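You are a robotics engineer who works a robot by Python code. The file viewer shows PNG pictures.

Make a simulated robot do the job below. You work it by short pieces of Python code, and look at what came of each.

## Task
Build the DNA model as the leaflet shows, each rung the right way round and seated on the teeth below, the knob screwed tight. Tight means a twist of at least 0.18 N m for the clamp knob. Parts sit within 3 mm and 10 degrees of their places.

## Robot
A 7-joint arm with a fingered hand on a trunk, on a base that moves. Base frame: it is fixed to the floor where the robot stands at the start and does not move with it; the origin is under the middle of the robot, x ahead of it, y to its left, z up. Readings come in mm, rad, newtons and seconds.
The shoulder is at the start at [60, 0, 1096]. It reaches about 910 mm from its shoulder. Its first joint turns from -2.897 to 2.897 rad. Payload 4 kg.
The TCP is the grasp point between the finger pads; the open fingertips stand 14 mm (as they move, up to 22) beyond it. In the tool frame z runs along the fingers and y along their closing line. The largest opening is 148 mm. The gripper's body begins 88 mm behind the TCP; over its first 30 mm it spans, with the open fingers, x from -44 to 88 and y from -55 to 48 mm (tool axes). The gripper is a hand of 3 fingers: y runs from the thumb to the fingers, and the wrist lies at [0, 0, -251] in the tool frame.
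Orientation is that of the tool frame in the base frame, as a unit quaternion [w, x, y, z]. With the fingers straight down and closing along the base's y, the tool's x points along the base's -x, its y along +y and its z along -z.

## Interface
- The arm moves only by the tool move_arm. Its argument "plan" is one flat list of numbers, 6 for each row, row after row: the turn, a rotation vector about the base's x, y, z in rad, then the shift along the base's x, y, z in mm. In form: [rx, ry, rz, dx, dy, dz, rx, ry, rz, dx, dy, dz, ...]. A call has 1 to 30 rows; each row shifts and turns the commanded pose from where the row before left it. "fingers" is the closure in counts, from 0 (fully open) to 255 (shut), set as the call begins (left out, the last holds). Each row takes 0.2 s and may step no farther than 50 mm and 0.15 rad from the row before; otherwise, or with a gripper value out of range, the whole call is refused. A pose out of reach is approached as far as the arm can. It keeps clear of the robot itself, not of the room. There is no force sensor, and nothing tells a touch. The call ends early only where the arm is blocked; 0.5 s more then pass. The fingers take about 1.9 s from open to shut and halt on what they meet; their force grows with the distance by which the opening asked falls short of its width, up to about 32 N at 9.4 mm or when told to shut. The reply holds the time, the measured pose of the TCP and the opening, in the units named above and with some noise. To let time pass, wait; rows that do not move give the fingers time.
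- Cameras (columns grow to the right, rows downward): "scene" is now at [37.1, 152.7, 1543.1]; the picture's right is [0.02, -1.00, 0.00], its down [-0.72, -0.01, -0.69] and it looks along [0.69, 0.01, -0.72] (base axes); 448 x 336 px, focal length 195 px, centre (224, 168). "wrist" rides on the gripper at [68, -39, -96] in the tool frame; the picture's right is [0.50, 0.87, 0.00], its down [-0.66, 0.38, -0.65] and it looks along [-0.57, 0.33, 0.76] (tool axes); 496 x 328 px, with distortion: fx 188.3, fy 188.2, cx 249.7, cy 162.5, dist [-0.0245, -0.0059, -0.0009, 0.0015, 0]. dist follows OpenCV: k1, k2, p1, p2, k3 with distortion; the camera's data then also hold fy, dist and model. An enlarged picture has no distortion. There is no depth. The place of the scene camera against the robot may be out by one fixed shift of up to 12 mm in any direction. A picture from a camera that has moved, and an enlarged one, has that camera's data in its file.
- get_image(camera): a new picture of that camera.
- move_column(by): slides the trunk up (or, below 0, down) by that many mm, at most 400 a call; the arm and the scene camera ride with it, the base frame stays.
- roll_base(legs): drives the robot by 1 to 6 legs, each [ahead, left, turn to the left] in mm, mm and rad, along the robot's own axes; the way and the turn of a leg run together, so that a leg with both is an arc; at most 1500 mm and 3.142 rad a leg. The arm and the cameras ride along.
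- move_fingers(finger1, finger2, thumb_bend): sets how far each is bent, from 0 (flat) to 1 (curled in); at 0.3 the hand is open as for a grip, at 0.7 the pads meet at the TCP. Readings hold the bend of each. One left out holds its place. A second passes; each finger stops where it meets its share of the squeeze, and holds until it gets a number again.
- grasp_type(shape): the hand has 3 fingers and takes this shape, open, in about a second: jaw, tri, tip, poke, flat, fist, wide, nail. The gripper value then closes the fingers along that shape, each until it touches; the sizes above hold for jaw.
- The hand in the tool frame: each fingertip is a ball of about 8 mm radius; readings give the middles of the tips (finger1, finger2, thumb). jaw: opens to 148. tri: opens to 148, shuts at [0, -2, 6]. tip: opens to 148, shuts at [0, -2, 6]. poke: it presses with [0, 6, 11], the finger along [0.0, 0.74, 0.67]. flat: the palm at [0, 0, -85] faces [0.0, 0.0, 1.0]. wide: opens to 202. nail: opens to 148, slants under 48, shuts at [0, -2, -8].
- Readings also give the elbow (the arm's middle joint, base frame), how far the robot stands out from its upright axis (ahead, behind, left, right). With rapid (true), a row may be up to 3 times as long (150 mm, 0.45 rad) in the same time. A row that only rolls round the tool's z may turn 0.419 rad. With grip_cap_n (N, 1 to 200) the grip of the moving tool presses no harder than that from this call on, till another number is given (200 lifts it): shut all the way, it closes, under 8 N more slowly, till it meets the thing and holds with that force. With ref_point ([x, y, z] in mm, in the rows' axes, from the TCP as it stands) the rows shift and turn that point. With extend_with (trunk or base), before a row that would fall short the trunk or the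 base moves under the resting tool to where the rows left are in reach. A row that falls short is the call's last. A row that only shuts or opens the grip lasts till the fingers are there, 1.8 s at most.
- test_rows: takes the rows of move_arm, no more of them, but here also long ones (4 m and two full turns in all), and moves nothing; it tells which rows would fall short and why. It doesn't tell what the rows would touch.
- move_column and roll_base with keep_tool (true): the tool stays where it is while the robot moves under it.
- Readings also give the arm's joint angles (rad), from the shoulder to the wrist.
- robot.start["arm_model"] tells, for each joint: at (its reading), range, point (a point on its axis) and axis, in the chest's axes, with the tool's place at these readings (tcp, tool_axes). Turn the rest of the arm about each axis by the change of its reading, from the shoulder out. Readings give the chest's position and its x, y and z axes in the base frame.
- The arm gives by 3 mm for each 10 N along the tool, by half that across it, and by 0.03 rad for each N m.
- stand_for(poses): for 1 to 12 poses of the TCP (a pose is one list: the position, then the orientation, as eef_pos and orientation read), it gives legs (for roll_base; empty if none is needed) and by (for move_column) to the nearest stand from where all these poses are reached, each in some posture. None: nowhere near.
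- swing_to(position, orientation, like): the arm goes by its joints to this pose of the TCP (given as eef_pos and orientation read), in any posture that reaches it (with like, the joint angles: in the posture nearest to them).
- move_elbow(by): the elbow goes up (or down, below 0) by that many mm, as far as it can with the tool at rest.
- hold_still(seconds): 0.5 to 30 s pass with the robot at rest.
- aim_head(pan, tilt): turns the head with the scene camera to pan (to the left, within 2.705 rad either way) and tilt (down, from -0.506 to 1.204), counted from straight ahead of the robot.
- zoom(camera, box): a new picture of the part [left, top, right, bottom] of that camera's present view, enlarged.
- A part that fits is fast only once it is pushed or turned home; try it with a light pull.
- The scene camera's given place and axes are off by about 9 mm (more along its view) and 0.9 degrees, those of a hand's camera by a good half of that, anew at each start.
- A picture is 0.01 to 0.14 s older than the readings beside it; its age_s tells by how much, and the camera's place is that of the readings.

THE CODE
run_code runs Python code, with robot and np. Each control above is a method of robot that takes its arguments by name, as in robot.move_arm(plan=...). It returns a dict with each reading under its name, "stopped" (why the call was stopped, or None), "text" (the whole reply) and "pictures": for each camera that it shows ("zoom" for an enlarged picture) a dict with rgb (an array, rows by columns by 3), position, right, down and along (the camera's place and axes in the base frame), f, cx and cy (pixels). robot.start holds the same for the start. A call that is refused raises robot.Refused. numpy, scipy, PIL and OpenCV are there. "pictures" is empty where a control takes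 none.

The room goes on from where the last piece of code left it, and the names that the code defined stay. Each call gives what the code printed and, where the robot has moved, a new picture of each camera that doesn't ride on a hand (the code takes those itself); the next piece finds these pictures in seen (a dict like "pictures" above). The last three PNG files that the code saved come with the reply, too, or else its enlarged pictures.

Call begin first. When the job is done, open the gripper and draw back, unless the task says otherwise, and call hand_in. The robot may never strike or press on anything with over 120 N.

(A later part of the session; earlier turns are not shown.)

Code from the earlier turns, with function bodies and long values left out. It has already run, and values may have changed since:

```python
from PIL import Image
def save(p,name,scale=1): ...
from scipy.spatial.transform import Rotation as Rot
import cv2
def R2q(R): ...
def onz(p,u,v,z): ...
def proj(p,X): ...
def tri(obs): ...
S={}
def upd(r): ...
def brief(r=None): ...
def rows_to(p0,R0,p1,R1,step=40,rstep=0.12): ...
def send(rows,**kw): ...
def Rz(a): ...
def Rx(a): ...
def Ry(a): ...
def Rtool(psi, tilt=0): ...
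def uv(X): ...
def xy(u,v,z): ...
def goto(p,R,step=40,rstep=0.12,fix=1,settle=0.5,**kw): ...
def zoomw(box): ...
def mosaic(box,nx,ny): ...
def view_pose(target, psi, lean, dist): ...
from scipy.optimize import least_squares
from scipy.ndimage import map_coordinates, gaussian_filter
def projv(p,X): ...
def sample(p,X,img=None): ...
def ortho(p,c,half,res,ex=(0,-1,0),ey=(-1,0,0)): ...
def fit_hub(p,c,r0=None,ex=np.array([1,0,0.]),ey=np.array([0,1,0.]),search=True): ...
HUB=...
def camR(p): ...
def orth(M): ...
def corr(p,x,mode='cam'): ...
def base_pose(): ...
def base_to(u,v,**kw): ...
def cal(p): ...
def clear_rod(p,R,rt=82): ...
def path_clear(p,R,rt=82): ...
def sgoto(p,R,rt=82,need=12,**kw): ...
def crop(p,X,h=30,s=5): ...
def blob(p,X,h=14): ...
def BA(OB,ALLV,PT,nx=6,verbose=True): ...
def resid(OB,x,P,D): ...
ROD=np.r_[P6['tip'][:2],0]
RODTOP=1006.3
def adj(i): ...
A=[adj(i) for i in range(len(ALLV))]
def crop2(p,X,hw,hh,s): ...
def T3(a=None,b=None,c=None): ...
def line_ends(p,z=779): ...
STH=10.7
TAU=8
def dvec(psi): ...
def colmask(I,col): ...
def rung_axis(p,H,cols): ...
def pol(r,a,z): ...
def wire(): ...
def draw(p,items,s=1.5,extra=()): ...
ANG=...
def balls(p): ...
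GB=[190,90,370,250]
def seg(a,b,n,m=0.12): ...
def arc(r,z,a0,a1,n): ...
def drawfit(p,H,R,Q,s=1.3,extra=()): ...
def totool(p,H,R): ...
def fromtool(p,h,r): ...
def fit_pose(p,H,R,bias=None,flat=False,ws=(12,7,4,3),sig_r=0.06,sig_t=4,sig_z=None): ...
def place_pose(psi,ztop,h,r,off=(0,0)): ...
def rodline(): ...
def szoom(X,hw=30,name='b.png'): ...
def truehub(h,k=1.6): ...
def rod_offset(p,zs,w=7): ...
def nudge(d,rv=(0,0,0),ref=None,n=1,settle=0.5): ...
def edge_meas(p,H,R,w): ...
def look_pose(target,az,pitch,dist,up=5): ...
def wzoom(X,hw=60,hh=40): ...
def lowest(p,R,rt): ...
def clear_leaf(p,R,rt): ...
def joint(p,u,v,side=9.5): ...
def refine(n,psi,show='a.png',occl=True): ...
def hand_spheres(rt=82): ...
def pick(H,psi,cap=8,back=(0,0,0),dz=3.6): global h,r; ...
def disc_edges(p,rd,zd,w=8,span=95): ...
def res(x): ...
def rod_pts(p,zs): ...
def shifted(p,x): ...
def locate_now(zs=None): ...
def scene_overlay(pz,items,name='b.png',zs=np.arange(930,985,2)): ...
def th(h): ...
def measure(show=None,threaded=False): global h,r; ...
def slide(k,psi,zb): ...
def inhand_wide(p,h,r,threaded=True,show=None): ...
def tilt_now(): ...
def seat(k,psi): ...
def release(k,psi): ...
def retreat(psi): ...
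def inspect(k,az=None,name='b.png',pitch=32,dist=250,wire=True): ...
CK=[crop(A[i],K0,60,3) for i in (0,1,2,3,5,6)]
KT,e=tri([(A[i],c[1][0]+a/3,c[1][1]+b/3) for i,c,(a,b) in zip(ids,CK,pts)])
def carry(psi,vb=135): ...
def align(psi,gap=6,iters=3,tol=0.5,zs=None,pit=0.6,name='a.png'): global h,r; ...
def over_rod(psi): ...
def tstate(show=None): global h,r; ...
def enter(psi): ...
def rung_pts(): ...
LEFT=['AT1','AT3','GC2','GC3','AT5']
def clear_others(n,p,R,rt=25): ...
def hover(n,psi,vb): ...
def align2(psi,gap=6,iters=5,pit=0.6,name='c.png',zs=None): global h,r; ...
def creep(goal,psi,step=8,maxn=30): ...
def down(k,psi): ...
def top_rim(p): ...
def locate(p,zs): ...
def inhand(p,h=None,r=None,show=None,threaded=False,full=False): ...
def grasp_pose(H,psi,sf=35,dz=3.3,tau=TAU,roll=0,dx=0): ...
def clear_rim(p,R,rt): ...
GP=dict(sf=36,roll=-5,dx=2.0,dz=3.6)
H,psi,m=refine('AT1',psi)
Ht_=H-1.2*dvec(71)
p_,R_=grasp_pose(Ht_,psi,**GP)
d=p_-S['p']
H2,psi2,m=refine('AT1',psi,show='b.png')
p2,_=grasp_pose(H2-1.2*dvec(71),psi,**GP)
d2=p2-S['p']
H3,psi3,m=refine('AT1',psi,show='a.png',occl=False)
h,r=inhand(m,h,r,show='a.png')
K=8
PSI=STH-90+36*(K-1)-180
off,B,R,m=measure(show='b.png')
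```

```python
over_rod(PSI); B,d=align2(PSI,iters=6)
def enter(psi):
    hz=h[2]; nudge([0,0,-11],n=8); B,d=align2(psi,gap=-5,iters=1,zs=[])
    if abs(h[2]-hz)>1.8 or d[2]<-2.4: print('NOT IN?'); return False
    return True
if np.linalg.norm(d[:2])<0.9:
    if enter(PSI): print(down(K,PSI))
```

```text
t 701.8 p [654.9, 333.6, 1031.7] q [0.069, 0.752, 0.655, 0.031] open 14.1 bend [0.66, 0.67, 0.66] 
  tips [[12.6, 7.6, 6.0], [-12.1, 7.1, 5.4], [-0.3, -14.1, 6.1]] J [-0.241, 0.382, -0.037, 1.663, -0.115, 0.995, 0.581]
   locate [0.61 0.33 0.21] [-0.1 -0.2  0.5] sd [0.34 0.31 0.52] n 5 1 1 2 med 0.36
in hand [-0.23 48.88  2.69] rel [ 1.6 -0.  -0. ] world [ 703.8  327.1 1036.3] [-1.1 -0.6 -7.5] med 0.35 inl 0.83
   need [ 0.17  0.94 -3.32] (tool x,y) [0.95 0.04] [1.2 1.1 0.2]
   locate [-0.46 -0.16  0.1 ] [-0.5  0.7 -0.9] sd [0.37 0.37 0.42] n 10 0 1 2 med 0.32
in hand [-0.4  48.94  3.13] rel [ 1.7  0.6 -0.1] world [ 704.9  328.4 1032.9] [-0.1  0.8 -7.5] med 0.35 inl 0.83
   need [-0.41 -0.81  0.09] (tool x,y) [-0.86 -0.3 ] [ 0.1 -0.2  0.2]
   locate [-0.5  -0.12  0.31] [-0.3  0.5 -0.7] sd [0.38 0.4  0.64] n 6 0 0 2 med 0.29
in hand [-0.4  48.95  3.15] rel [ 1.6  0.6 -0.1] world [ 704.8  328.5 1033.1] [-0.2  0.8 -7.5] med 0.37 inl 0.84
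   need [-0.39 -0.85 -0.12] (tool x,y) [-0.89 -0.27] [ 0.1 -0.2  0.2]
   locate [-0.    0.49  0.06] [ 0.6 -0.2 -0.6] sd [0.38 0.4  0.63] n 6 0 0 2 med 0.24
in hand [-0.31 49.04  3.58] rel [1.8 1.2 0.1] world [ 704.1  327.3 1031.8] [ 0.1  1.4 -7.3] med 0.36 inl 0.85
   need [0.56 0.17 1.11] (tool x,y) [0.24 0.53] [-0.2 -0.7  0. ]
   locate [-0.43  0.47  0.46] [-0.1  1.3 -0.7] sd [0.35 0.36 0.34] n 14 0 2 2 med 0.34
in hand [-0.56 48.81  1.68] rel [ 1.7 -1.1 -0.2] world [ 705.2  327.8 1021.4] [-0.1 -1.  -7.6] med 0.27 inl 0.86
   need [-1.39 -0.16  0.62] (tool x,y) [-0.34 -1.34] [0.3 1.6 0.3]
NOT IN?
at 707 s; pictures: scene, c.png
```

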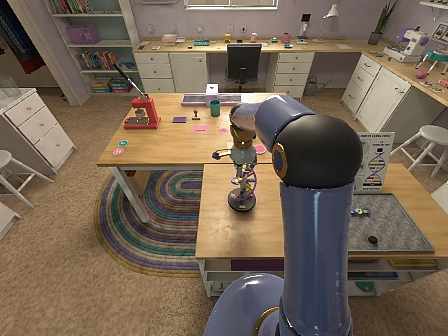

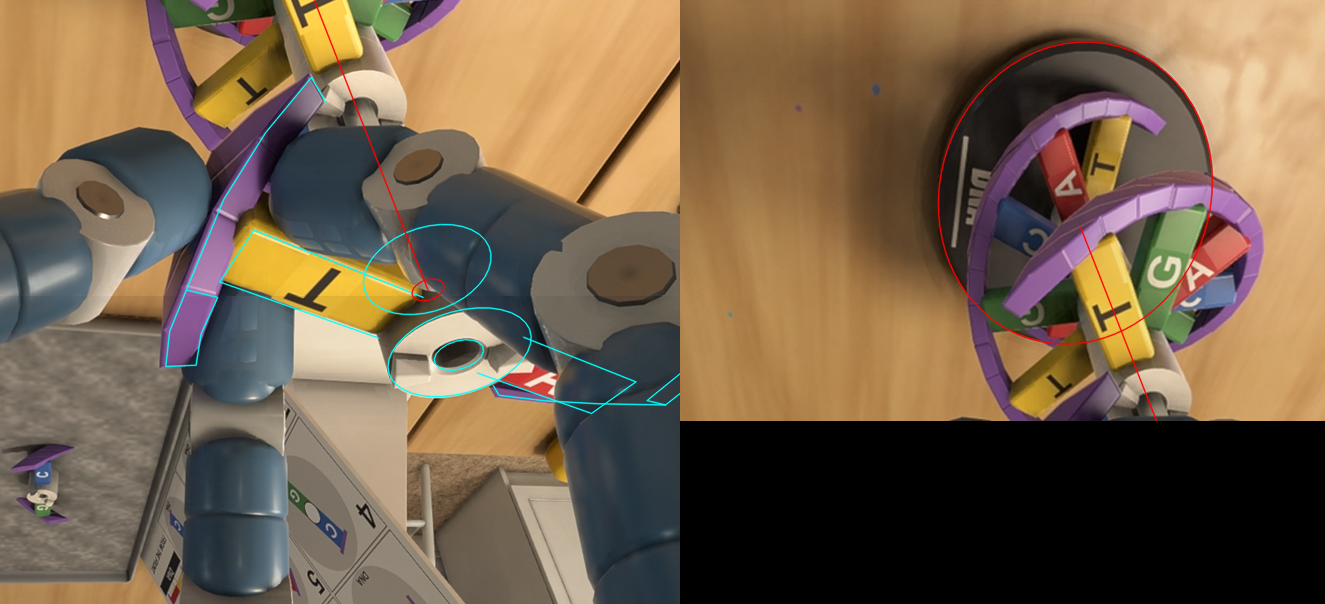

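```python
nudge(0.6*np.r_[d[:2]*0+[-1.39,-0.16],0])
print(down(K,PSI))
```

```text
zb 990.3 lag -1.8 h [-0.5 49.   3.5] rpy [ 0.2  1.5 -7.4] off [-0.   0.4] inl 0.87 tilt 7.5 lat [0. 0.]
zb 984.5 lag 0.9 h [-1.9 49.6  2.5] rpy [-4.5 -2.2 -9. ] off [-0.2  1.2] inl 0.68 tilt 7.5 lat [0. 0.]
zb 976.0 lag 0.2 h [-0.8 49.4  3.3] rpy [ 2.4  1.1 -6.8] off [-0.8  0.2] inl 0.78 tilt 6.6 lat [-0.7  0.3]
zb 970.0 lag 2.1 h [-0.3 49.2  2.5] rpy [ 1.9  0.1 -6.2] off [-0.2  0.4] inl 0.80 tilt 6.7 lat [0. 0.]
zb 961.6 lag 1.2 h [-0.1 49.2  2.3] rpy [ 0.9  0.2 -6.3] off [0.1 0.5] inl 0.68 tilt 6.8 lat [ 0.4 -0.1]
zb 952.0 lag -0.8 h [-0.  49.1  2.5] rpy [ 0.4  0.4 -6.1] off [0.8 0.5] inl 0.68 tilt 6.8 lat [ 0.3 -0. ]
zb 951.9512831534643 [ 0.381  0.377 -6.089]
zb 944.3521094839454 seat 944 [ 0.731  0.424 -7.578] [-0.13  49.395  2.346]
34.5 [[21.6, 13.6, 6.4], [-22.3, 13.1, 5.6], [0.4, -25.2, 6.0]]
True
at 725 s; pictures: scene, a.png
```

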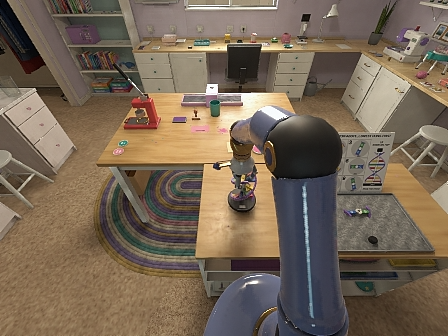

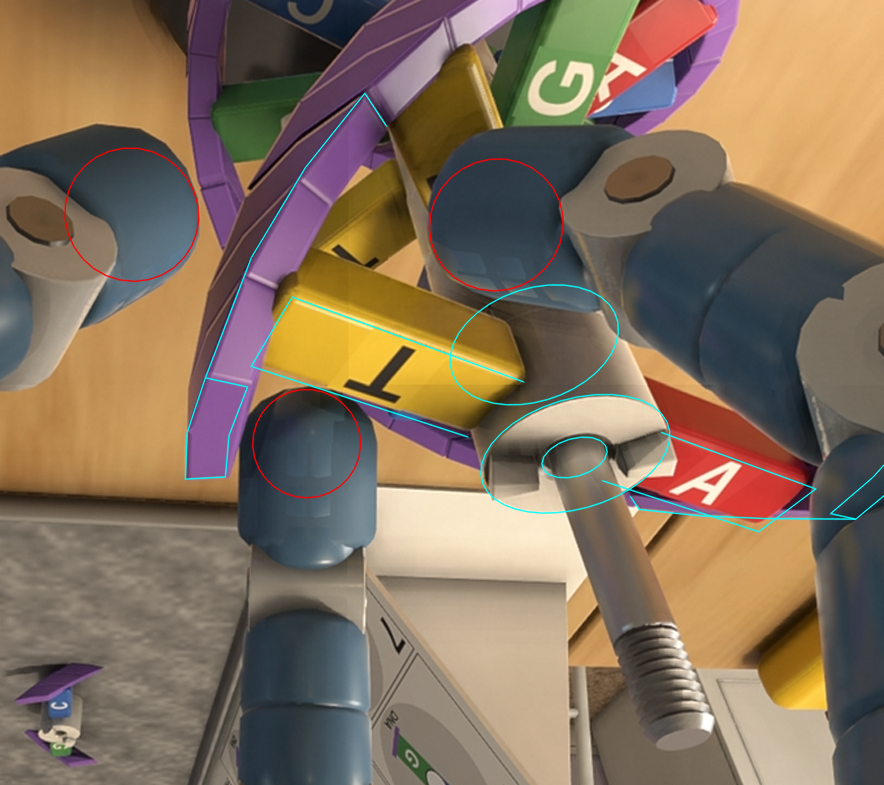

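```python
retreat(PSI)
ANG['GC2']=-76.8
H,psi,m=hover('GC2',ANG['GC2'],-250)
pz=szoom(np.r_[ROD[:2],900],28)
```

```text
[ 674.412 -280.872  782.436] {'knob': 70.4} 69.07404544584749
base [ 161.832 -256.69  1095.6  ] 10.462682859034203
t 740.3 p [714.8, -152.0, 807.5] q [0.07, 0.991, 0.116, 0.009] open 34.5 bend [0.61, 0.61, 0.6] 
  tips [[21.6, 13.6, 6.4], [-22.3, 13.1, 5.6], [0.4, -25.2, 6.0]] J [-0.202, 0.77, -0.222, 1.859, 0.024, 0.524, 1.541]
[508.4, -119.5, 1312.6]
refine [-0.933 -0.759  0.001] yaw -77.52 med 0.35
at 740 s; pictures: scene, a.png, b.png
```

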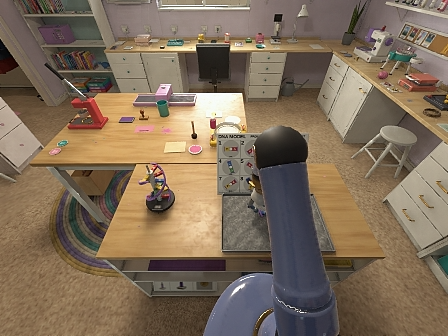

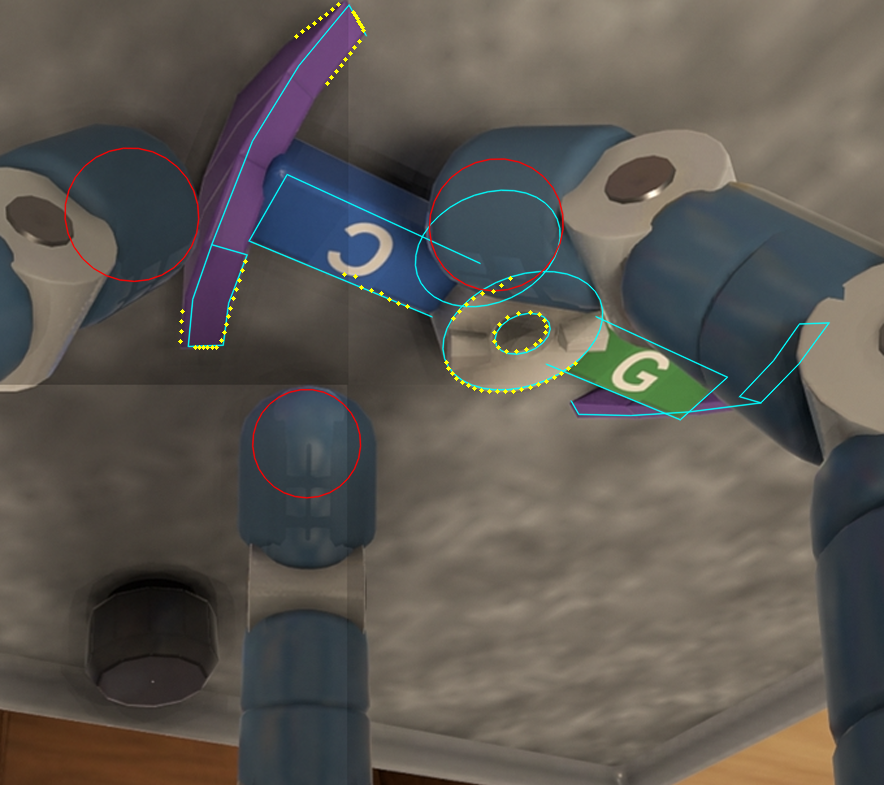

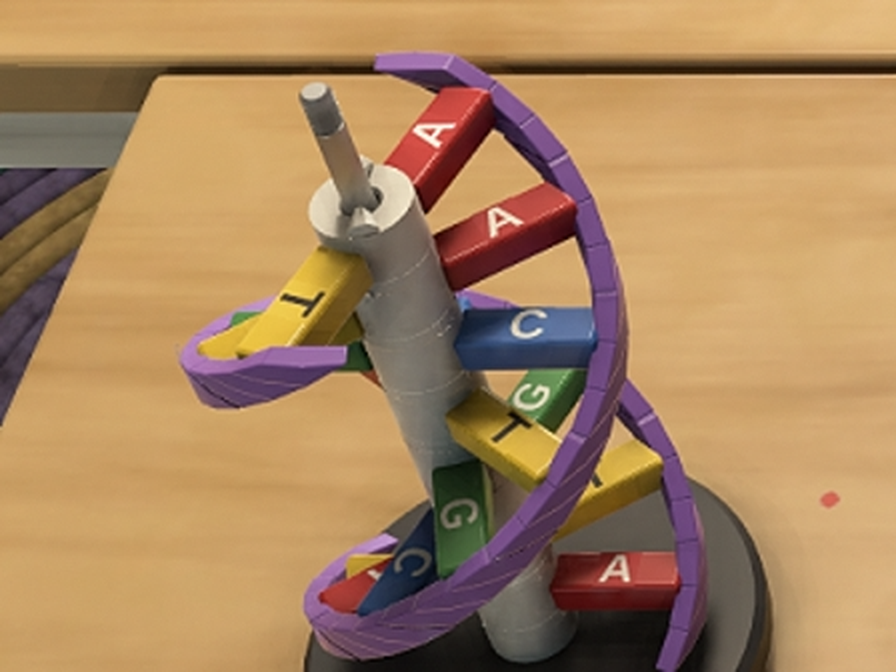

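```python
pick(H,psi,cap=7,dz=3.2); LEFT.remove('GC2')
K=9; PSI=STH-90+36*(K-1)-180
carry(PSI); off,B,R,m=measure()
over_rod(PSI); B,d=align2(PSI,iters=6,zs=[])
pz=szoom(np.r_[ROD[:2],1005],20)
```

```text
at grasp [ 1.383  0.101 -0.137]
14.5 [[13.6, 7.7, 5.3], [-11.8, 7.7, 5.8], [0.4, -14.6, 4.9]]
t 748.4 p [715.4, -154.3, 842.3] q [0.068, 0.992, 0.106, 0.005] open 13.8 bend [0.66, 0.67, 0.66] 
  tips [[13.0, 8.0, 6.1], [-13.3, 7.0, 6.2], [0.4, -12.8, 5.1]] J [-0.211, 0.696, -0.241, 1.857, 0.031, 0.609, 1.538]
in hand [-1.17 49.56  3.56] rel [ 0.7  1.5 -1.7] world [ 724.7 -203.   845.5] [  0.3   1.4 -79. ] med 0.23 inl 0.85
elbow [297.8, -208.2, 1433.0]
base [ 160.929  140.119 1096.2  ] 10.195176857832102
in hand [-0.18 50.17  2.71] rel [ 0.5  0.2 -0.4] world [ 593.4  289.2 1073.8] [ 0.2  0.2 28.4] med 0.47 inl 0.75
   bottom z 1053.1 off [-111.29  -39.61] [[12.8, 7.3, 5.5], [-11.8, 6.5, 5.0], [0.3, -13.4, 5.1]]
t 762.1 p [662.5, 304.7, 1030.3] q [0.036, 0.509, 0.858, 0.058] open 14.7 bend [0.67, 0.67, 0.66] 
  tips [[12.8, 7.3, 5.5], [-11.8, 6.5, 5.0], [0.3, -13.4, 5.1]] J [-0.211, 0.358, -0.175, 1.705, 0.115, 0.953, -0.332]
   locate [-0.13 -0.29  0.57] [-0.3  0.1 -0. ] sd [0.62 0.39 0.51] n 11 0 0 0 med 0.25
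in hand [-1.3  50.28  2.83] rel [ 0.7  0.2 -1.4] world [ 707.   327.3 1034.9] [ 0.4  0.1 27.7] med 0.39 inl 0.81
   need [-2.32  1.33 -1.95] (tool x,y) [ 2.28 -1.39] [-0.6  0.3  1. ]
   locate [-0.22 -0.77  0.33] [-1.1  0.2 -0.1] sd [0.62 0.39 0.51] n 11 0 0 0 med 0.21
in hand [-1.32 50.27  2.83] rel [ 0.8  0.2 -1.4] world [ 704.5  329.3 1033.5] [ 0.   0.7 28.2] med 0.48 inl 0.82
   need [ 0.41 -0.39 -0.58] (tool x,y) [-0.54  0.17] [ 0.  -0.1  0.5]
at 763 s; pictures: scene, a.png, c.png, b.png
```

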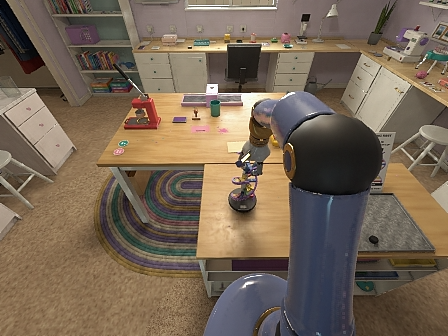

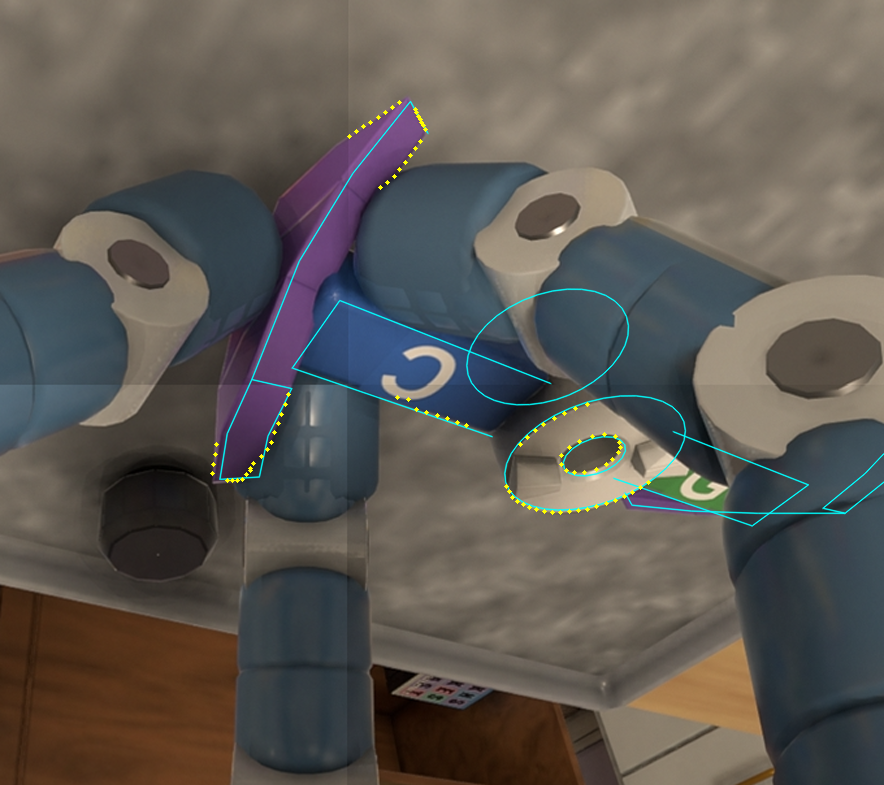

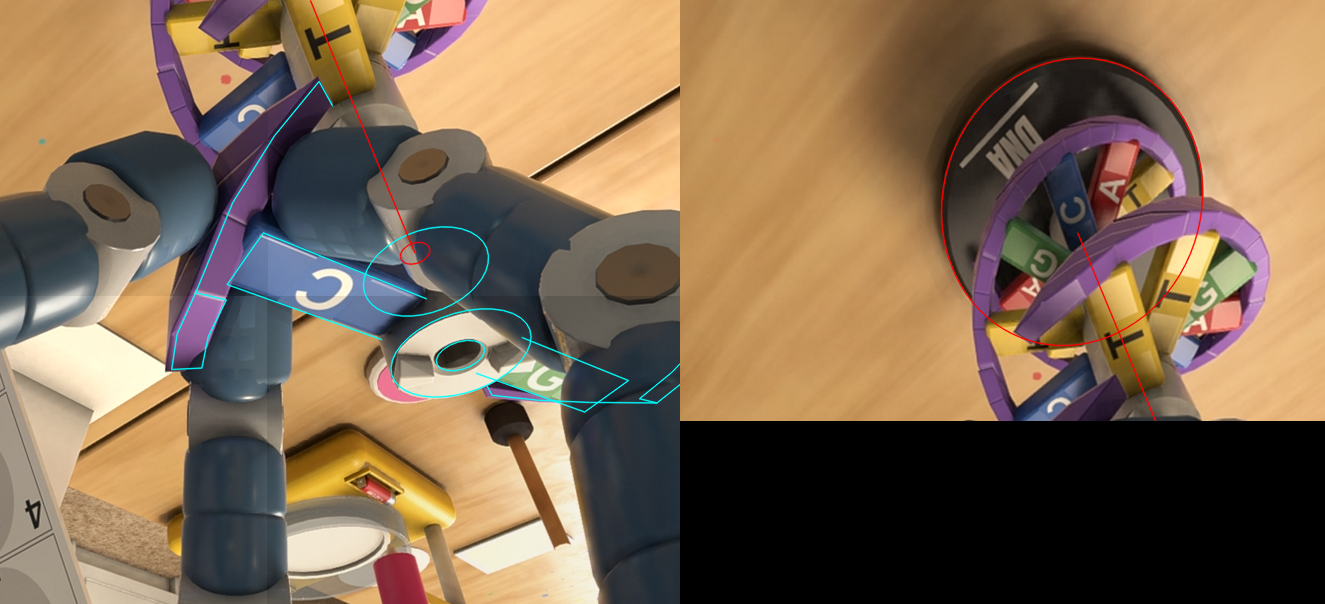

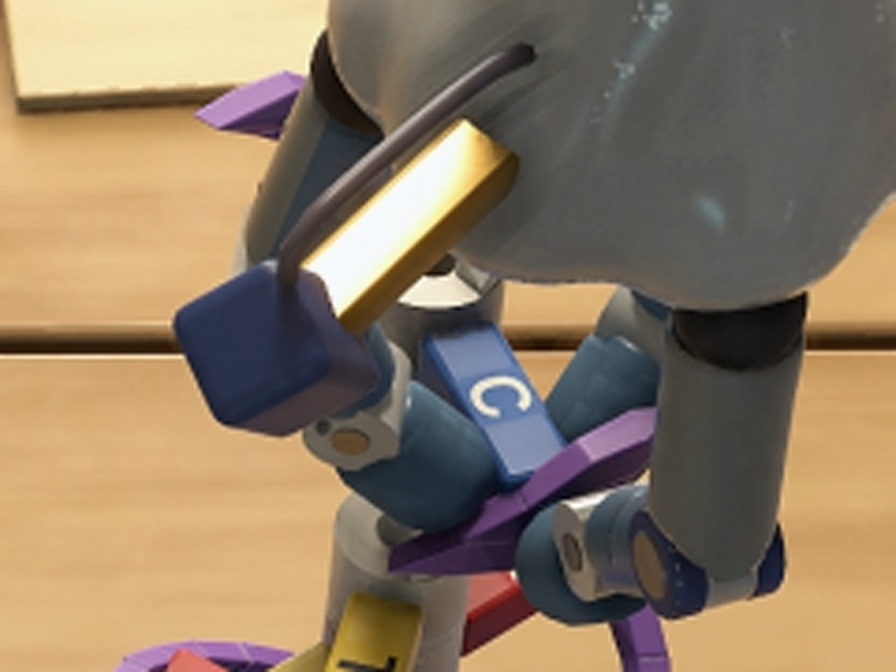

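```python
nudge(0.5*np.r_[d[:2],0])
if enter(PSI): print(down(K,PSI))
```

```text
locate [-0.39 -1.44 -0.58] [-2.   0.7 -0.3] sd [0.61 0.37 0.46] n 14 0 0 0 med 0.27
in hand [-0.67 50.46  2.99] rel [ 0.6  0.5 -0.7] world [ 703.9  329.7 1021.7] [-0.1  1.2 28.9] med 0.38 inl 0.81
   need [ 1.12 -0.64  0.24] (tool x,y) [-1.11  0.66] [ 0.3 -0.5 -0.2]
zb 993.9 lag 0.3 h [-0.7 50.5  3.1] rpy [ 0.1  0.9 29. ] off [0.2 1.4] inl 0.89 tilt 7.2 lat [0. 0.]
zb 985.3 lag -0.5 h [-1.2 50.5  2.1] rpy [-0.4 -0.9 28.5] off [0.9 2. ] inl 0.90 tilt 7.2 lat [0. 0.]
zb 978.1 lag 0.5 h [-1.3 50.5  2.3] rpy [-0.5  0.2 28.7] off [ 0.5 -0. ] inl 0.88 tilt 6.6 lat [0. 0.]
zb 973.3 lag 0.5 h [-1.4 50.5  1.7] rpy [-0.6 -0.8 28.6] off [ 1.4 -0. ] inl 0.86 tilt 6.6 lat [-0.3 -0. ]
zb 973.3286646311412 [-0.608 -0.778 28.627]
zb 968.2386184710559 seat 966 [-0.53  -1.832 28.964] [-1.104 49.802  0.751]
35.2 [[22.0, 13.3, 5.7], [-22.0, 13.1, 6.0], [-0.2, -26.3, 5.9]]
True
at 778 s; pictures: scene, c.png, a.png
```

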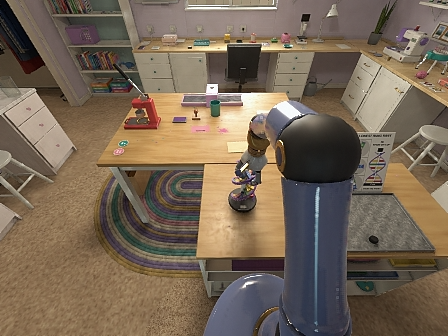

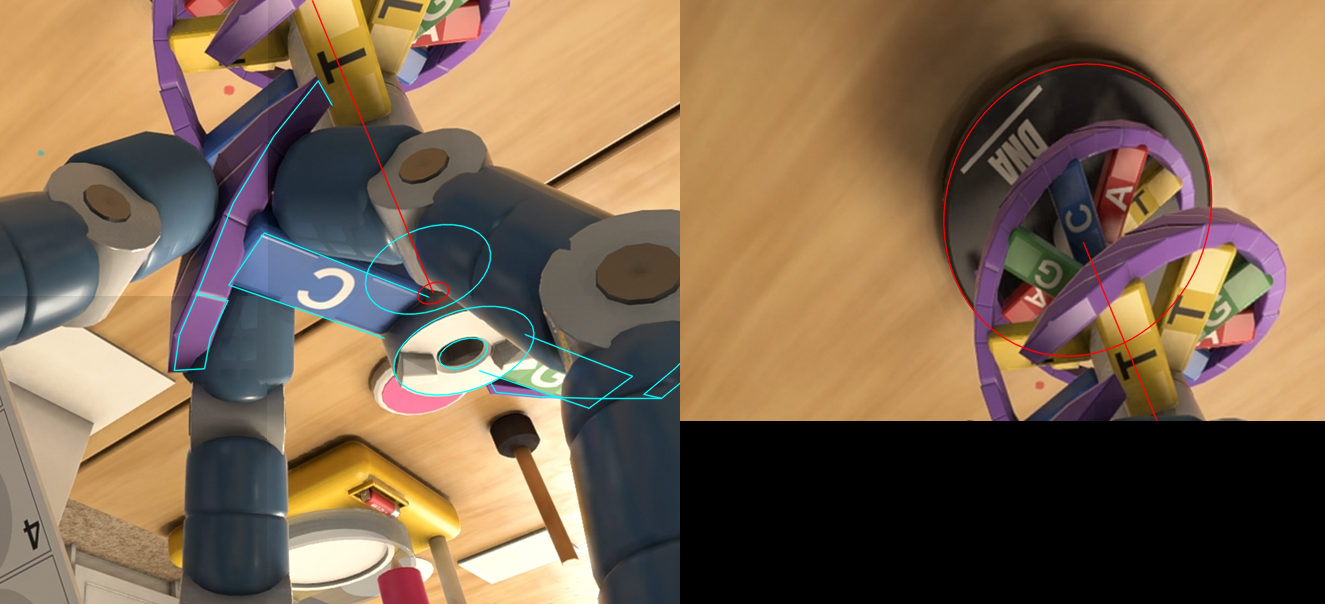

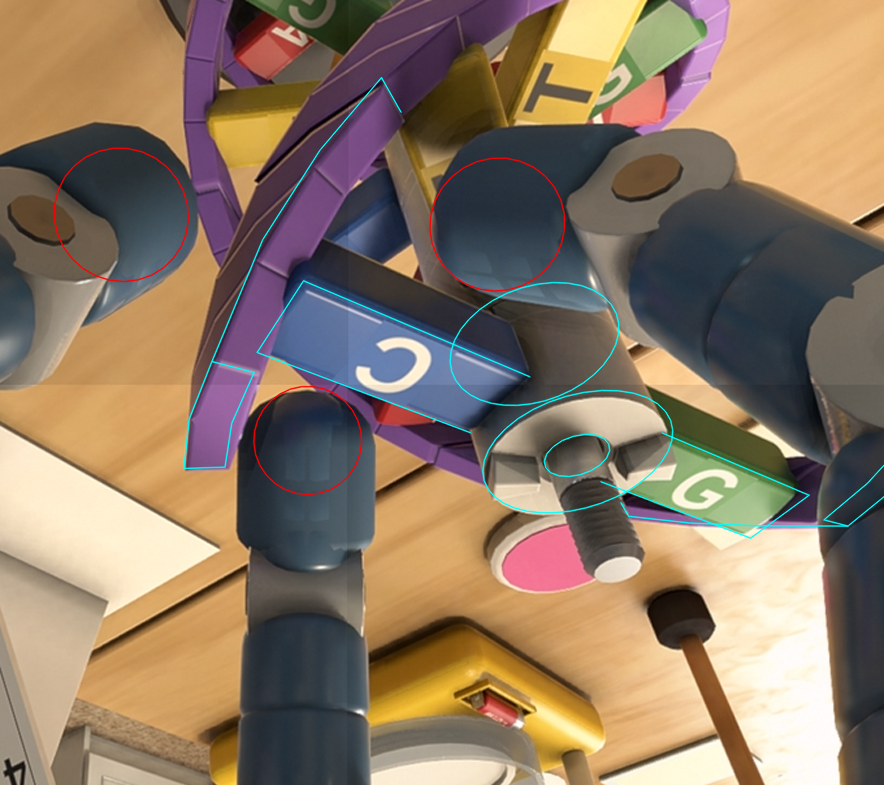

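```python
retreat(PSI); brief()
def clear_rod(p,R,rt=82):
    H=hand_spheres(rt); X=p+H[:,:3]@R.T; rho=np.hypot(X[:,0]-ROD[0],X[:,1]-ROD[1])
    d=np.hypot(rho,np.maximum(0,X[:,2]-RODTOP))-H[:,3]-4; d2=np.hypot(np.maximum(0,rho-56),np.maximum(0,X[:,2]-991))-H[:,3]
    return min(d.min(),d2.min())
sgoto(xy(590,150,1060),Rtool(60),rt=25,fix=0)
upd(robot.move_arm(plan=[0]*6,fingers=20))
tg=np.r_[ROD[:2],945]; p_,R_=look_pose(tg,STH+25,25,290,up=3); print(uv(p_),clear_rod(p_,R_,76),path_clear(p_,R_,76))
sgoto(p_,R_,rt=76,fix=0); brief()
ms=cal(mosaic([195,40,305,215],1,3)); 
I=draw(ms,[],1.0,[np.array([pol(13.2,a,790+22*k) for a in range(130,300,10)])+ROD for k in range(10)]); Image.fromarray(np.hstack([ms['rgb'][::-1,::-1],I[::-1,::-1]])).save('a.png')
mt=wzoom(np.r_[ROD[:2],995],18,12); save(dict(rgb=mt['rgb'][::-1,::-1].copy()),'b.png',1.6)
```

```text
t 782.2 p [622.0, 285.7, 1036.0] q [0.032, 0.501, 0.863, 0.049] open 35.2 bend [0.61, 0.6, 0.61] 
  tips [[22.0, 13.3, 5.7], [-22.0, 13.1, 6.0], [-0.2, -26.3, 5.9]] J [-0.201, 0.25, -0.171, 1.845, 0.087, 0.937, -0.353]
[ 608.414  130.36  1020.885] 58.03938006556487 58.03938006556487
t 788.2 p [574.9, 237.7, 1020.7] q [0.199, -0.048, 0.971, 0.127] open 135.4 bend [0.33, 0.33, 0.33] 
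  tips [[66.7, 37.9, 6.1], [-65.2, 38.2, 5.8], [0.3, -76.3, 6.1]] J [-0.066, -0.033, -0.264, 2.342, 0.574, 0.51, -2.149]
at 788 s; pictures: scene, a.png, b.png
```

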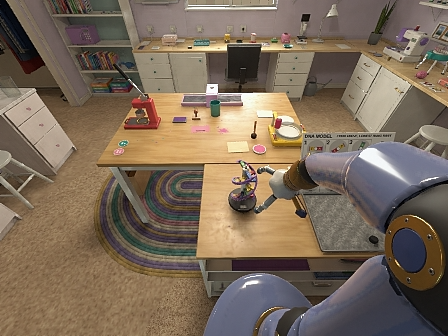

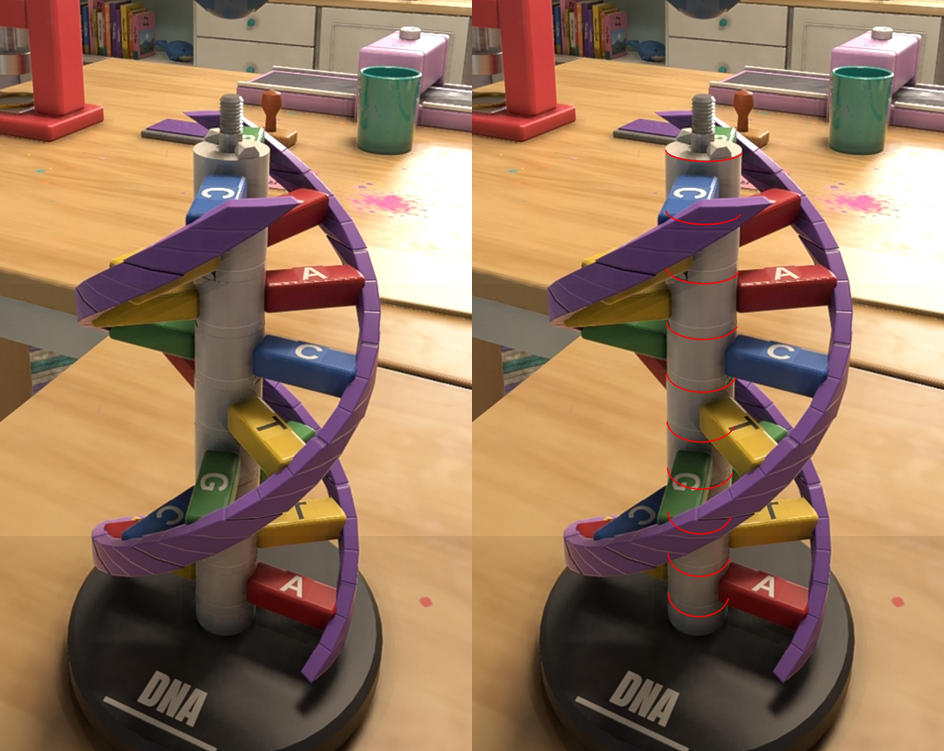

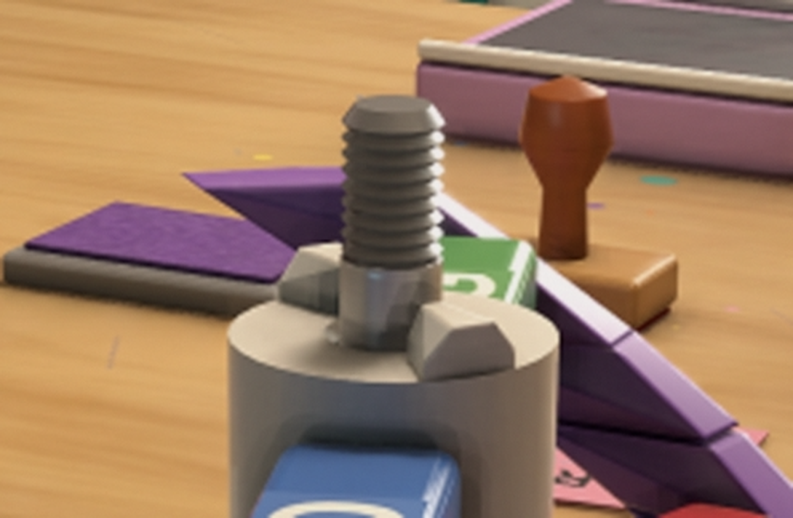

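```python
vx=onz(A[0],CK[0][1][0]+57/3,CK[0][1][1]+187/3,KT[2])-KT; VAZ=np.degrees(np.arctan2(vx[1],vx[0])); print('vertex az',VAZ,VAZ%30)
sgoto(xy(570,130,1030),Rtool(40),rt=76,fix=0)
base_to(150,-230)
p_,R_=look_pose(KT-[0,0,10],-40,35,215,up=3); print(uv(p_),lowest(p_,R_,76))
goto(p_+[0,0,90],R_,fix=0); goto(p_,R_,fix=0); brief()
mk=wzoom(KT-[0,0,10],30,20)
def circ(c,r_,n=13,a0=0): return np.array([pol(r_,a0+a,0) for a in np.linspace(0,360,n)])+c
I=draw(mk,[],2,[circ(KT,12.8,13,VAZ),circ(KT-[0,0,5],15.5,13,VAZ),circ(KT-[0,0,16.5],15.5,13,VAZ)]); I=(255*(I/255.)**0.6).astype(np.uint8); Image.fromarray(I[::-1,::-1]).save('a.png')
```

```text
vertex az -80.09479423057991 9.905205769420093
base [ 150.199 -216.293 1097.1  ] 10.369415459638681
[ 498.987 -262.906  833.415] 807.9468289490246
t 797.2 p [545.6, -165.5, 920.2] q [0.141, 0.564, 0.813, -0.016] open 135.4 bend [0.33, 0.33, 0.33] 
  tips [[66.7, 37.9, 6.1], [-65.2, 38.2, 5.8], [0.3, -76.3, 6.1]] J [-0.166, 0.087, -0.127, 2.56, -0.607, 0.387, 0.417]
at 797 s; pictures: scene, a.png
```

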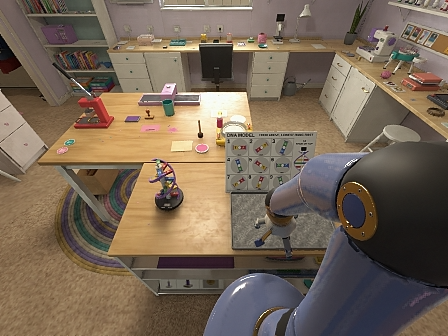

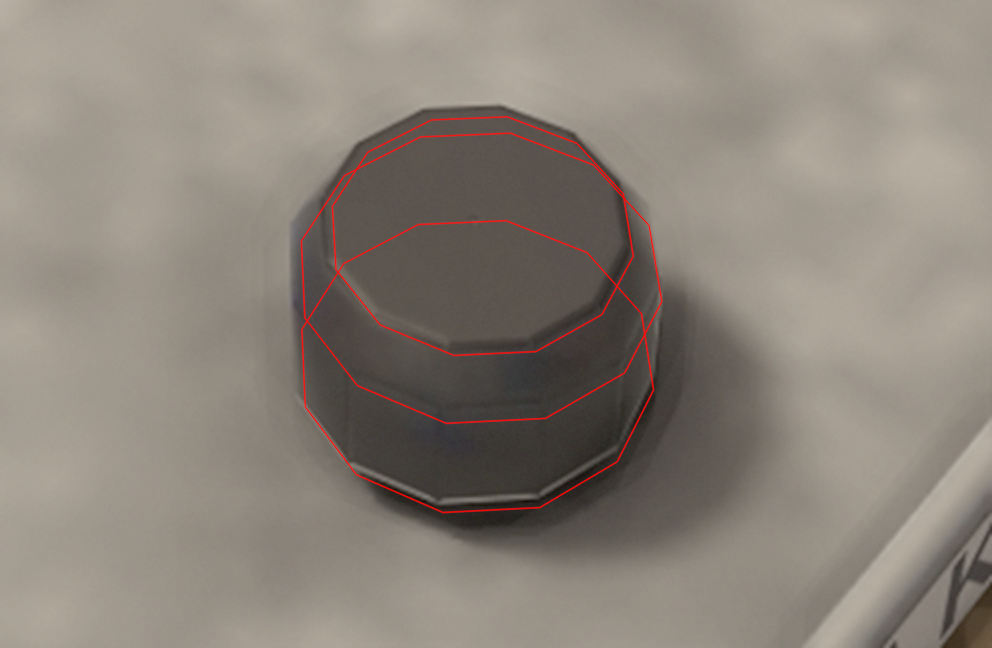

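```python
KPSI=54.9
goto(np.r_[KT[:2],900],Rtool(KPSI),fix=1); upd(robot.move_arm(plan=[0]*12,fingers=175))
goto(np.r_[KT[:2],808],Rtool(KPSI),step=20,fix=0); brief()
KB_=[200,90,300,200]
def knob_wire(top,az,R=np.eye(3)):
    return [circ(np.zeros(3),r_,13,az)@R.T+top+R@[0,0,z] for r_,z in ((12.8,0),(15.5,-4.5),(15.5,-16.5))]+[np.array([top+[-.7,0,0],top+[.7,0,0],top,top+[0,.7,0],top+[0,-.7,0]])]
def gam(I,g=0.6): return (255*(I/255.)**g).astype(np.uint8)
mk=cal(mosaic(KB_,1,2)); Image.fromarray(gam(draw(mk,[],1.5,knob_wire(KT,VAZ)+balls(mk)))).save('a.png')
```

```text
t 804.7 p [598.8, -222.9, 806.3] q [0.003, 0.3, 0.954, -0.001] open 45.4 bend [0.57, 0.57, 0.58] 
  tips [[27.0, 16.0, 6.7], [-27.5, 15.9, 5.9], [-1.0, -32.3, 6.3]] J [0.367, 0.602, 0.056, 2.229, -0.11, 0.309, -0.995]
at 805 s; pictures: scene, a.png
```

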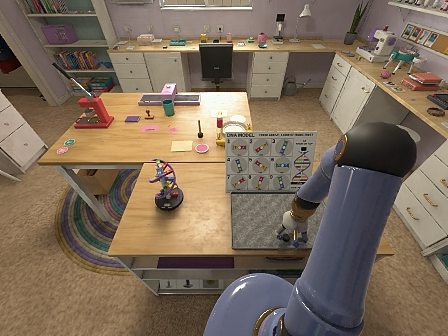

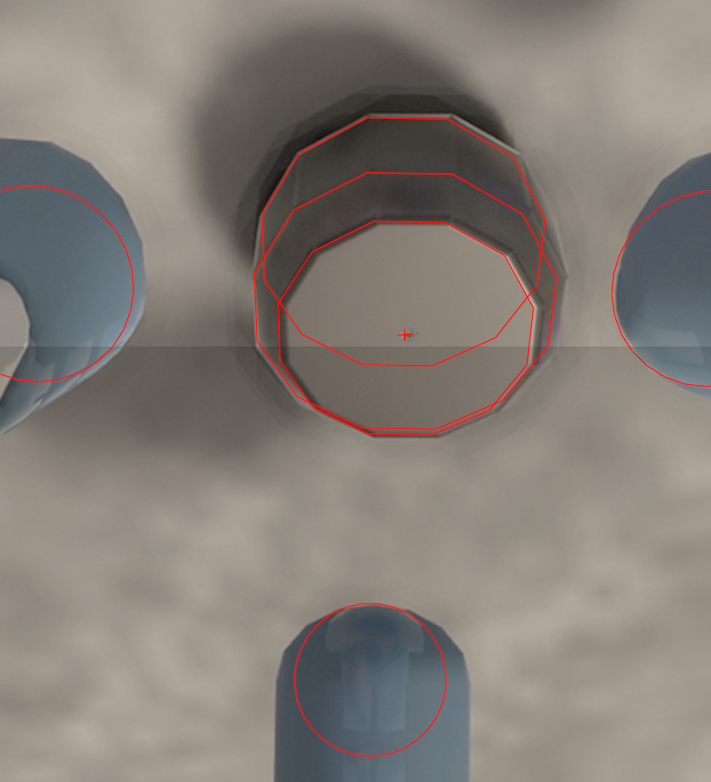

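```python
Kn=onz(mk,411/1.5,334/1.5,KT[2]); print(Kn)
d=Kn-S['p']; nudge([d[0],d[1],-6],n=2); nudge([0,0,780.3-S['p'][2]],n=6); brief()
def knob_wire(top,az,R=np.eye(3)):
    return [circ(np.zeros(3),r_,13,az)@R.T+top+R@[0,0,z] for r_,z in ((13,0),(16,-4.5),(16,-16.5))]+[np.array([top+[-.7,0,0],top+[.7,0,0],top,top+[0,.7,0],top+[0,-.7,0]])]
KB_=[205,115,295,215]
mk0=cal(mosaic(KB_,1,2)); Image.fromarray(gam(draw(mk0,[],1.5,knob_wire(Kn,VAZ)+balls(mk0)))).save('a.png')
upd(robot.move_arm(plan=[0]*18,fingers=255,grip_cap_n=10)); upd(robot.hold_still(seconds=1.5)); brief()
mk1=cal(mosaic(KB_,1,2)); Image.fromarray(gam(draw(mk1,[],1.5,knob_wire(Kn,VAZ)+balls(mk1)))).save('b.png')
```

```text
[ 598.251 -219.447  784.521]
t 807.9 p [598.6, -218.4, 781.5] q [0.003, 0.3, 0.954, -0.001] open 45.4 bend [0.57, 0.57, 0.58] 
  tips [[27.0, 16.0, 6.7], [-27.5, 15.9, 5.9], [-1.0, -32.3, 6.3]] J [0.344, 0.677, 0.042, 2.215, -0.115, 0.248, -0.977]
t 810.9 p [598.6, -218.4, 781.5] q [0.003, 0.3, 0.954, -0.001] open 23.8 bend [0.62, 0.63, 0.64] 
  tips [[18.3, 12.7, 5.9], [-18.1, 10.6, 5.6], [-0.3, -20.1, 6.3]] J [0.344, 0.677, 0.042, 2.215, -0.115, 0.248, -0.977]
at 811 s; pictures: scene, a.png, b.png
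```

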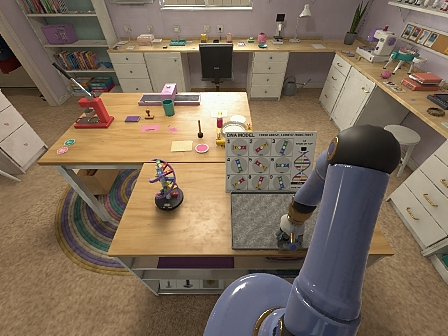

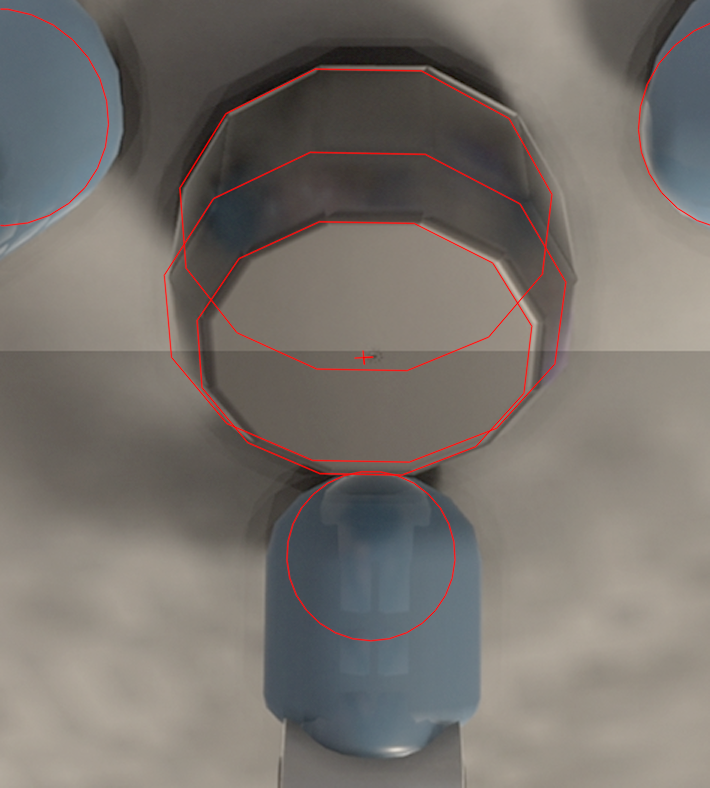

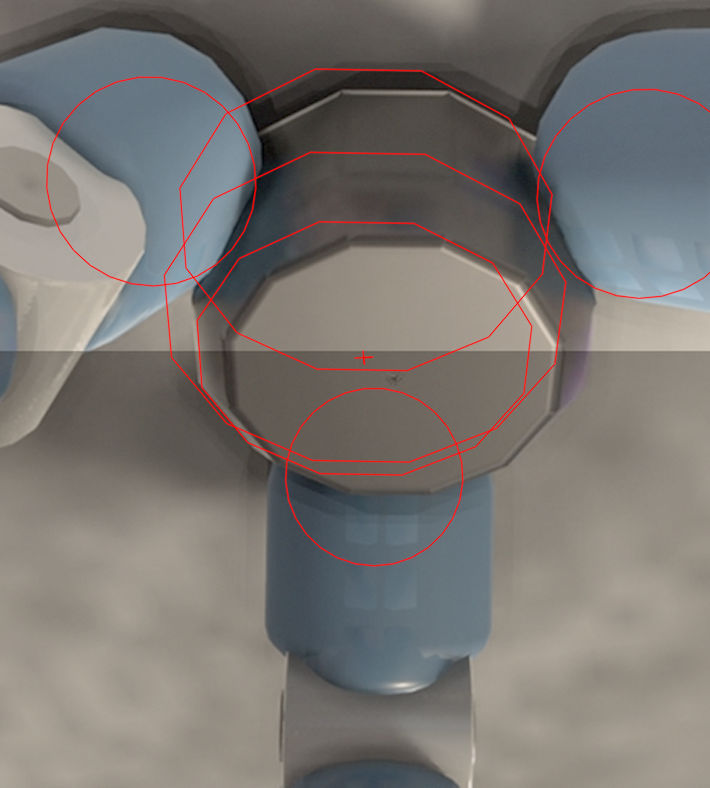

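```python
KP=[];KTn=[]
def kedges():
    E=[]
    v=lambda r_,i,z:np.array(pol(r_,30*i,z))
    for i in range(12): E+=[(p_,t_,i,0) for p_,t_ in seg(v(12.55,i,0),v(12.55,i+1,0),3,0.25)]
    for i in range(12): E+=[(p_,t_,i,1) for p_,t_ in seg(v(16,i,-16.4),v(16,i+1,-16.4),3,0.25)]
    return E
KE=kedges()
def kfit(p,top,R,flat=False,show=None,sig_t=1.5):
    x=np.zeros(6); P=np.array([e[0] for e in KE]); T=np.array([e[1] for e in KE]); lay=np.array([e[3] for e in KE])
    tocam=p['position']-top; tocam=R.T@tocam; tocam[2]=0; tocam/=np.linalg.norm(tocam); c=(P[:,:2]@tocam[:2])/np.linalg.norm(P[:,:2],axis=1)
    use=((lay==0)&(c>-0.45))|((lay==1)&(c>0.82)); P=P[use];T=T[use];lay=lay[use]; k=p['f']/1000; I=gaussian_filter(np.log(p['rgb'].mean(2)+8),0.7)
    H,Rr=top.copy(),R.copy()
    for w in (12,7,4):
        q=projv(p,H+P@Rr.T); t=projv(p,H+(P+0.5*T)@Rr.T)-q; t/=np.linalg.norm(t,axis=1)[:,None]; n=np.c_[-t[:,1],t[:,0]]
        n*=np.sign((n*(projv(p,H+(P*[1.05,1.05,1])@Rr.T)-q)).sum(1))[:,None]
        s=np.arange(-w*k,w*k,0.125); pr=0
        for a in (-4,-2,0,2,4):
            Q=q[:,None]+n[:,None]*s[None,:,None]+a*t[:,None]; pr=pr+map_coordinates(I,[Q[...,1]-0.5,Q[...,0]-0.5],order=1,mode='nearest')/5
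        G=np.gradient(gaussian_filter(pr,(0,5)),axis=1); G=np.abs(G)*np.exp(-0.5*(s/(1.2*w*k))**2); Q=q+n*s[G.argmax(1)][:,None]
        def res(x):
            e=((Q-projv(p,top+x[:3]+P@(Rot.from_rotvec(x[3:]).as_matrix()@R).T))*n).sum(1)/k; c=max(1,w/3); e=np.sign(e)*c*np.sqrt(np.log1p((e/c)**2))
            return np.r_[e,x/np.r_[sig_t,sig_t,0.01 if flat else sig_t*0.5,[0.0005 if flat else 0.02]*2,0.15]]
        o=least_squares(res,x); x=o.x; H=top+x[:3]; Rr=Rot.from_rotvec(x[3:]).as_matrix()@R
    if show:
        J=gam(draw(p,[],1.5,knob_wire(H,0,Rr)+rodline()))
        for q in Q: cv2.circle(J,tuple(np.round(q*1.5-0.5).astype(int).tolist()),2,(255,255,0),-1)
        Image.fromarray(J).save(show)
    return H,Rr,np.median(np.abs(o.fun[:-6]))
for fl in (True,False):
    H,R,e=kfit(mk0,Kn+[-0.3,0.4,0],Rz(np.radians(VAZ)),flat=fl); print('before',totool(mk0,H,R)[0],Rot.from_matrix(R).as_euler('xyz',degrees=True),e)
g=onz(mk1,394/1.5,379/1.5,KT[2]); H,R,e=kfit(mk1,g,Rz(np.radians(VAZ))); hk,rk=totool(mk1,H,R); print('closed',hk,Rot.from_matrix(R).as_euler('xyz',degrees=True),e)
send([[0,0,0,0,0,3]]*4+[[0,0,0,0,0,15]]*6); upd(robot.hold_still(seconds=0.5))
goto(xy(590,-200,1075),S['R'],fix=0,step=30)
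base_to(165,150)
def kmeas(show=None,x=None):
    global hk,rk
    m=cal(mosaic(KB_,1,2))
    if x is not None: m=shifted(m,x)
    H,R,e=kfit(m,*fromtool(m,hk,rk),show=show); hk,rk=totool(m,H,R)
    T=np.array(S['r']['fingertips']); c=np.linalg.lstsq(np.c_[2*T[:,:2],np.ones(3)],(T[:,:2]**2).sum(1),rcond=None)[0]
    print('knob in hand',hk.round(2),'tips centre',c[:2].round(1),'world',H.round(1),Rot.from_matrix(R).as_euler('xyz',degrees=True).round(1),'e %.2f'%e)
    return H,R,m
H,R,m=kmeas('a.png'); brief()
```

```text
before [ 0.449 -0.615 -3.024] [ -0.002  -0.001 -79.174] 0.397739521943544
before [ 1.036 -0.986 -4.163] [  0.276  -0.423 -79.424] 0.12776944929016432
closed [ 0.176  1.341 -4.415] [  0.83   -0.176 -79.547] 0.12989348395079592
base [ 163.179  154.449 1097.1  ] 11.104306331462295
knob in hand [ 0.03  1.19 -4.61] tips centre [0.3 0.8] world [ 558.7  284.8 1076.3] [  1.6  -1.7 -78.6] e 0.16
t 820.0 p [558.1, 283.8, 1071.7] q [0.003, 0.295, 0.955, -0.001] open 24.5 bend [0.63, 0.63, 0.64] 
  tips [[18.2, 11.5, 5.7], [-17.8, 11.1, 6.1], [-0.3, -20.1, 6.3]] J [0.168, 0.098, 0.229, 1.916, -0.028, 1.126, -0.707]
at 820 s; pictures: scene, a.png
```

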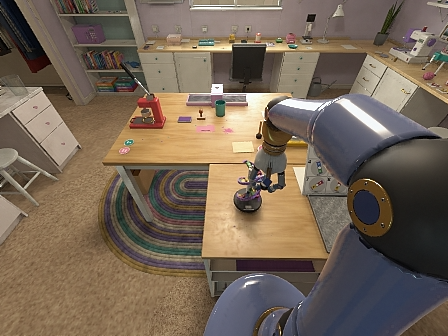

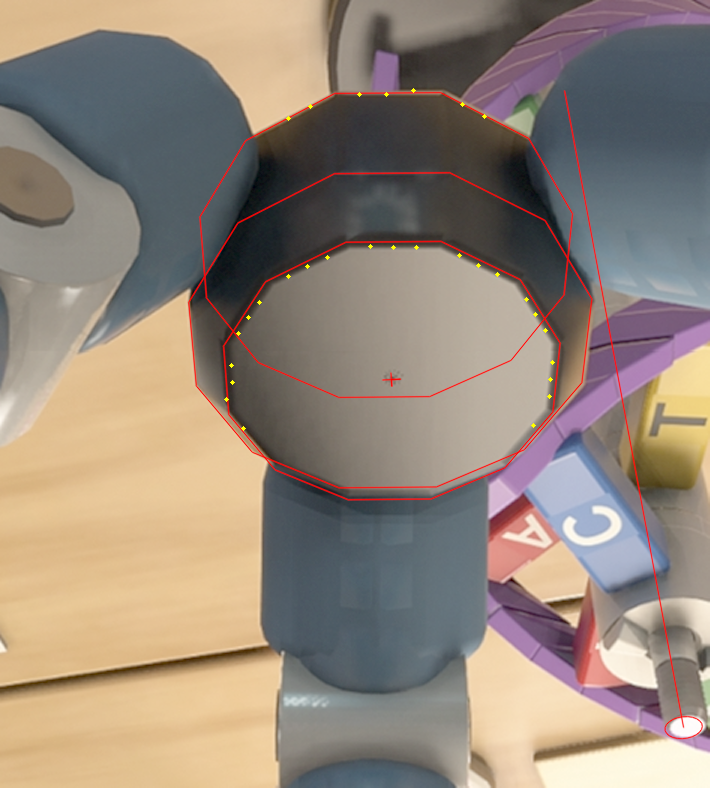

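```python
K=10; KPSI=160
HK=np.array([0,1.2,-4.0]); KH=21.0
def knob_pose(psi,zb,R=None):
    R=Rtool(psi) if R is None else R
    return np.r_[ROD[:2],zb+KH]-R@HK,R
p_,R_=knob_pose(KPSI,RODTOP+40); sgoto(p_,R_,rt=21,fix=0,step=30)
p_,R_=knob_pose(KPSI,RODTOP+23); sgoto(p_,R_,rt=21,fix=0,step=10,need=5); brief()
H,R,m=kmeas()
mt=cal(zoomw([215,65,285,135]))
ring=lambda z,r_:np.array([pol(r_,a,z) for a in range(0,361,10)])+ROD
Image.fromarray(draw(mt,[],2,rodline()+[ring(988,13.1)])).save('a.png')
pz=szoom(np.r_[ROD[:2],1015],20)
```

```text
t 825.6 p [703.1, 329.3, 1046.2] q [-0.001, -0.575, 0.818, -0.001] open 24.8 bend [0.63, 0.63, 0.64] 
  tips [[18.2, 11.5, 5.7], [-18.2, 11.9, 5.5], [-0.3, -20.1, 6.3]] J [0.23, 0.604, 0.471, 1.319, -0.276, 1.279, -2.356]
knob in hand [ 0.56  1.04 -5.77] tips centre [-0.1  1. ] world [ 701.9  329.1 1052. ] [ 2.5 -1.3 25.7] e 0.35
at 826 s; pictures: scene, a.png, b.png
```

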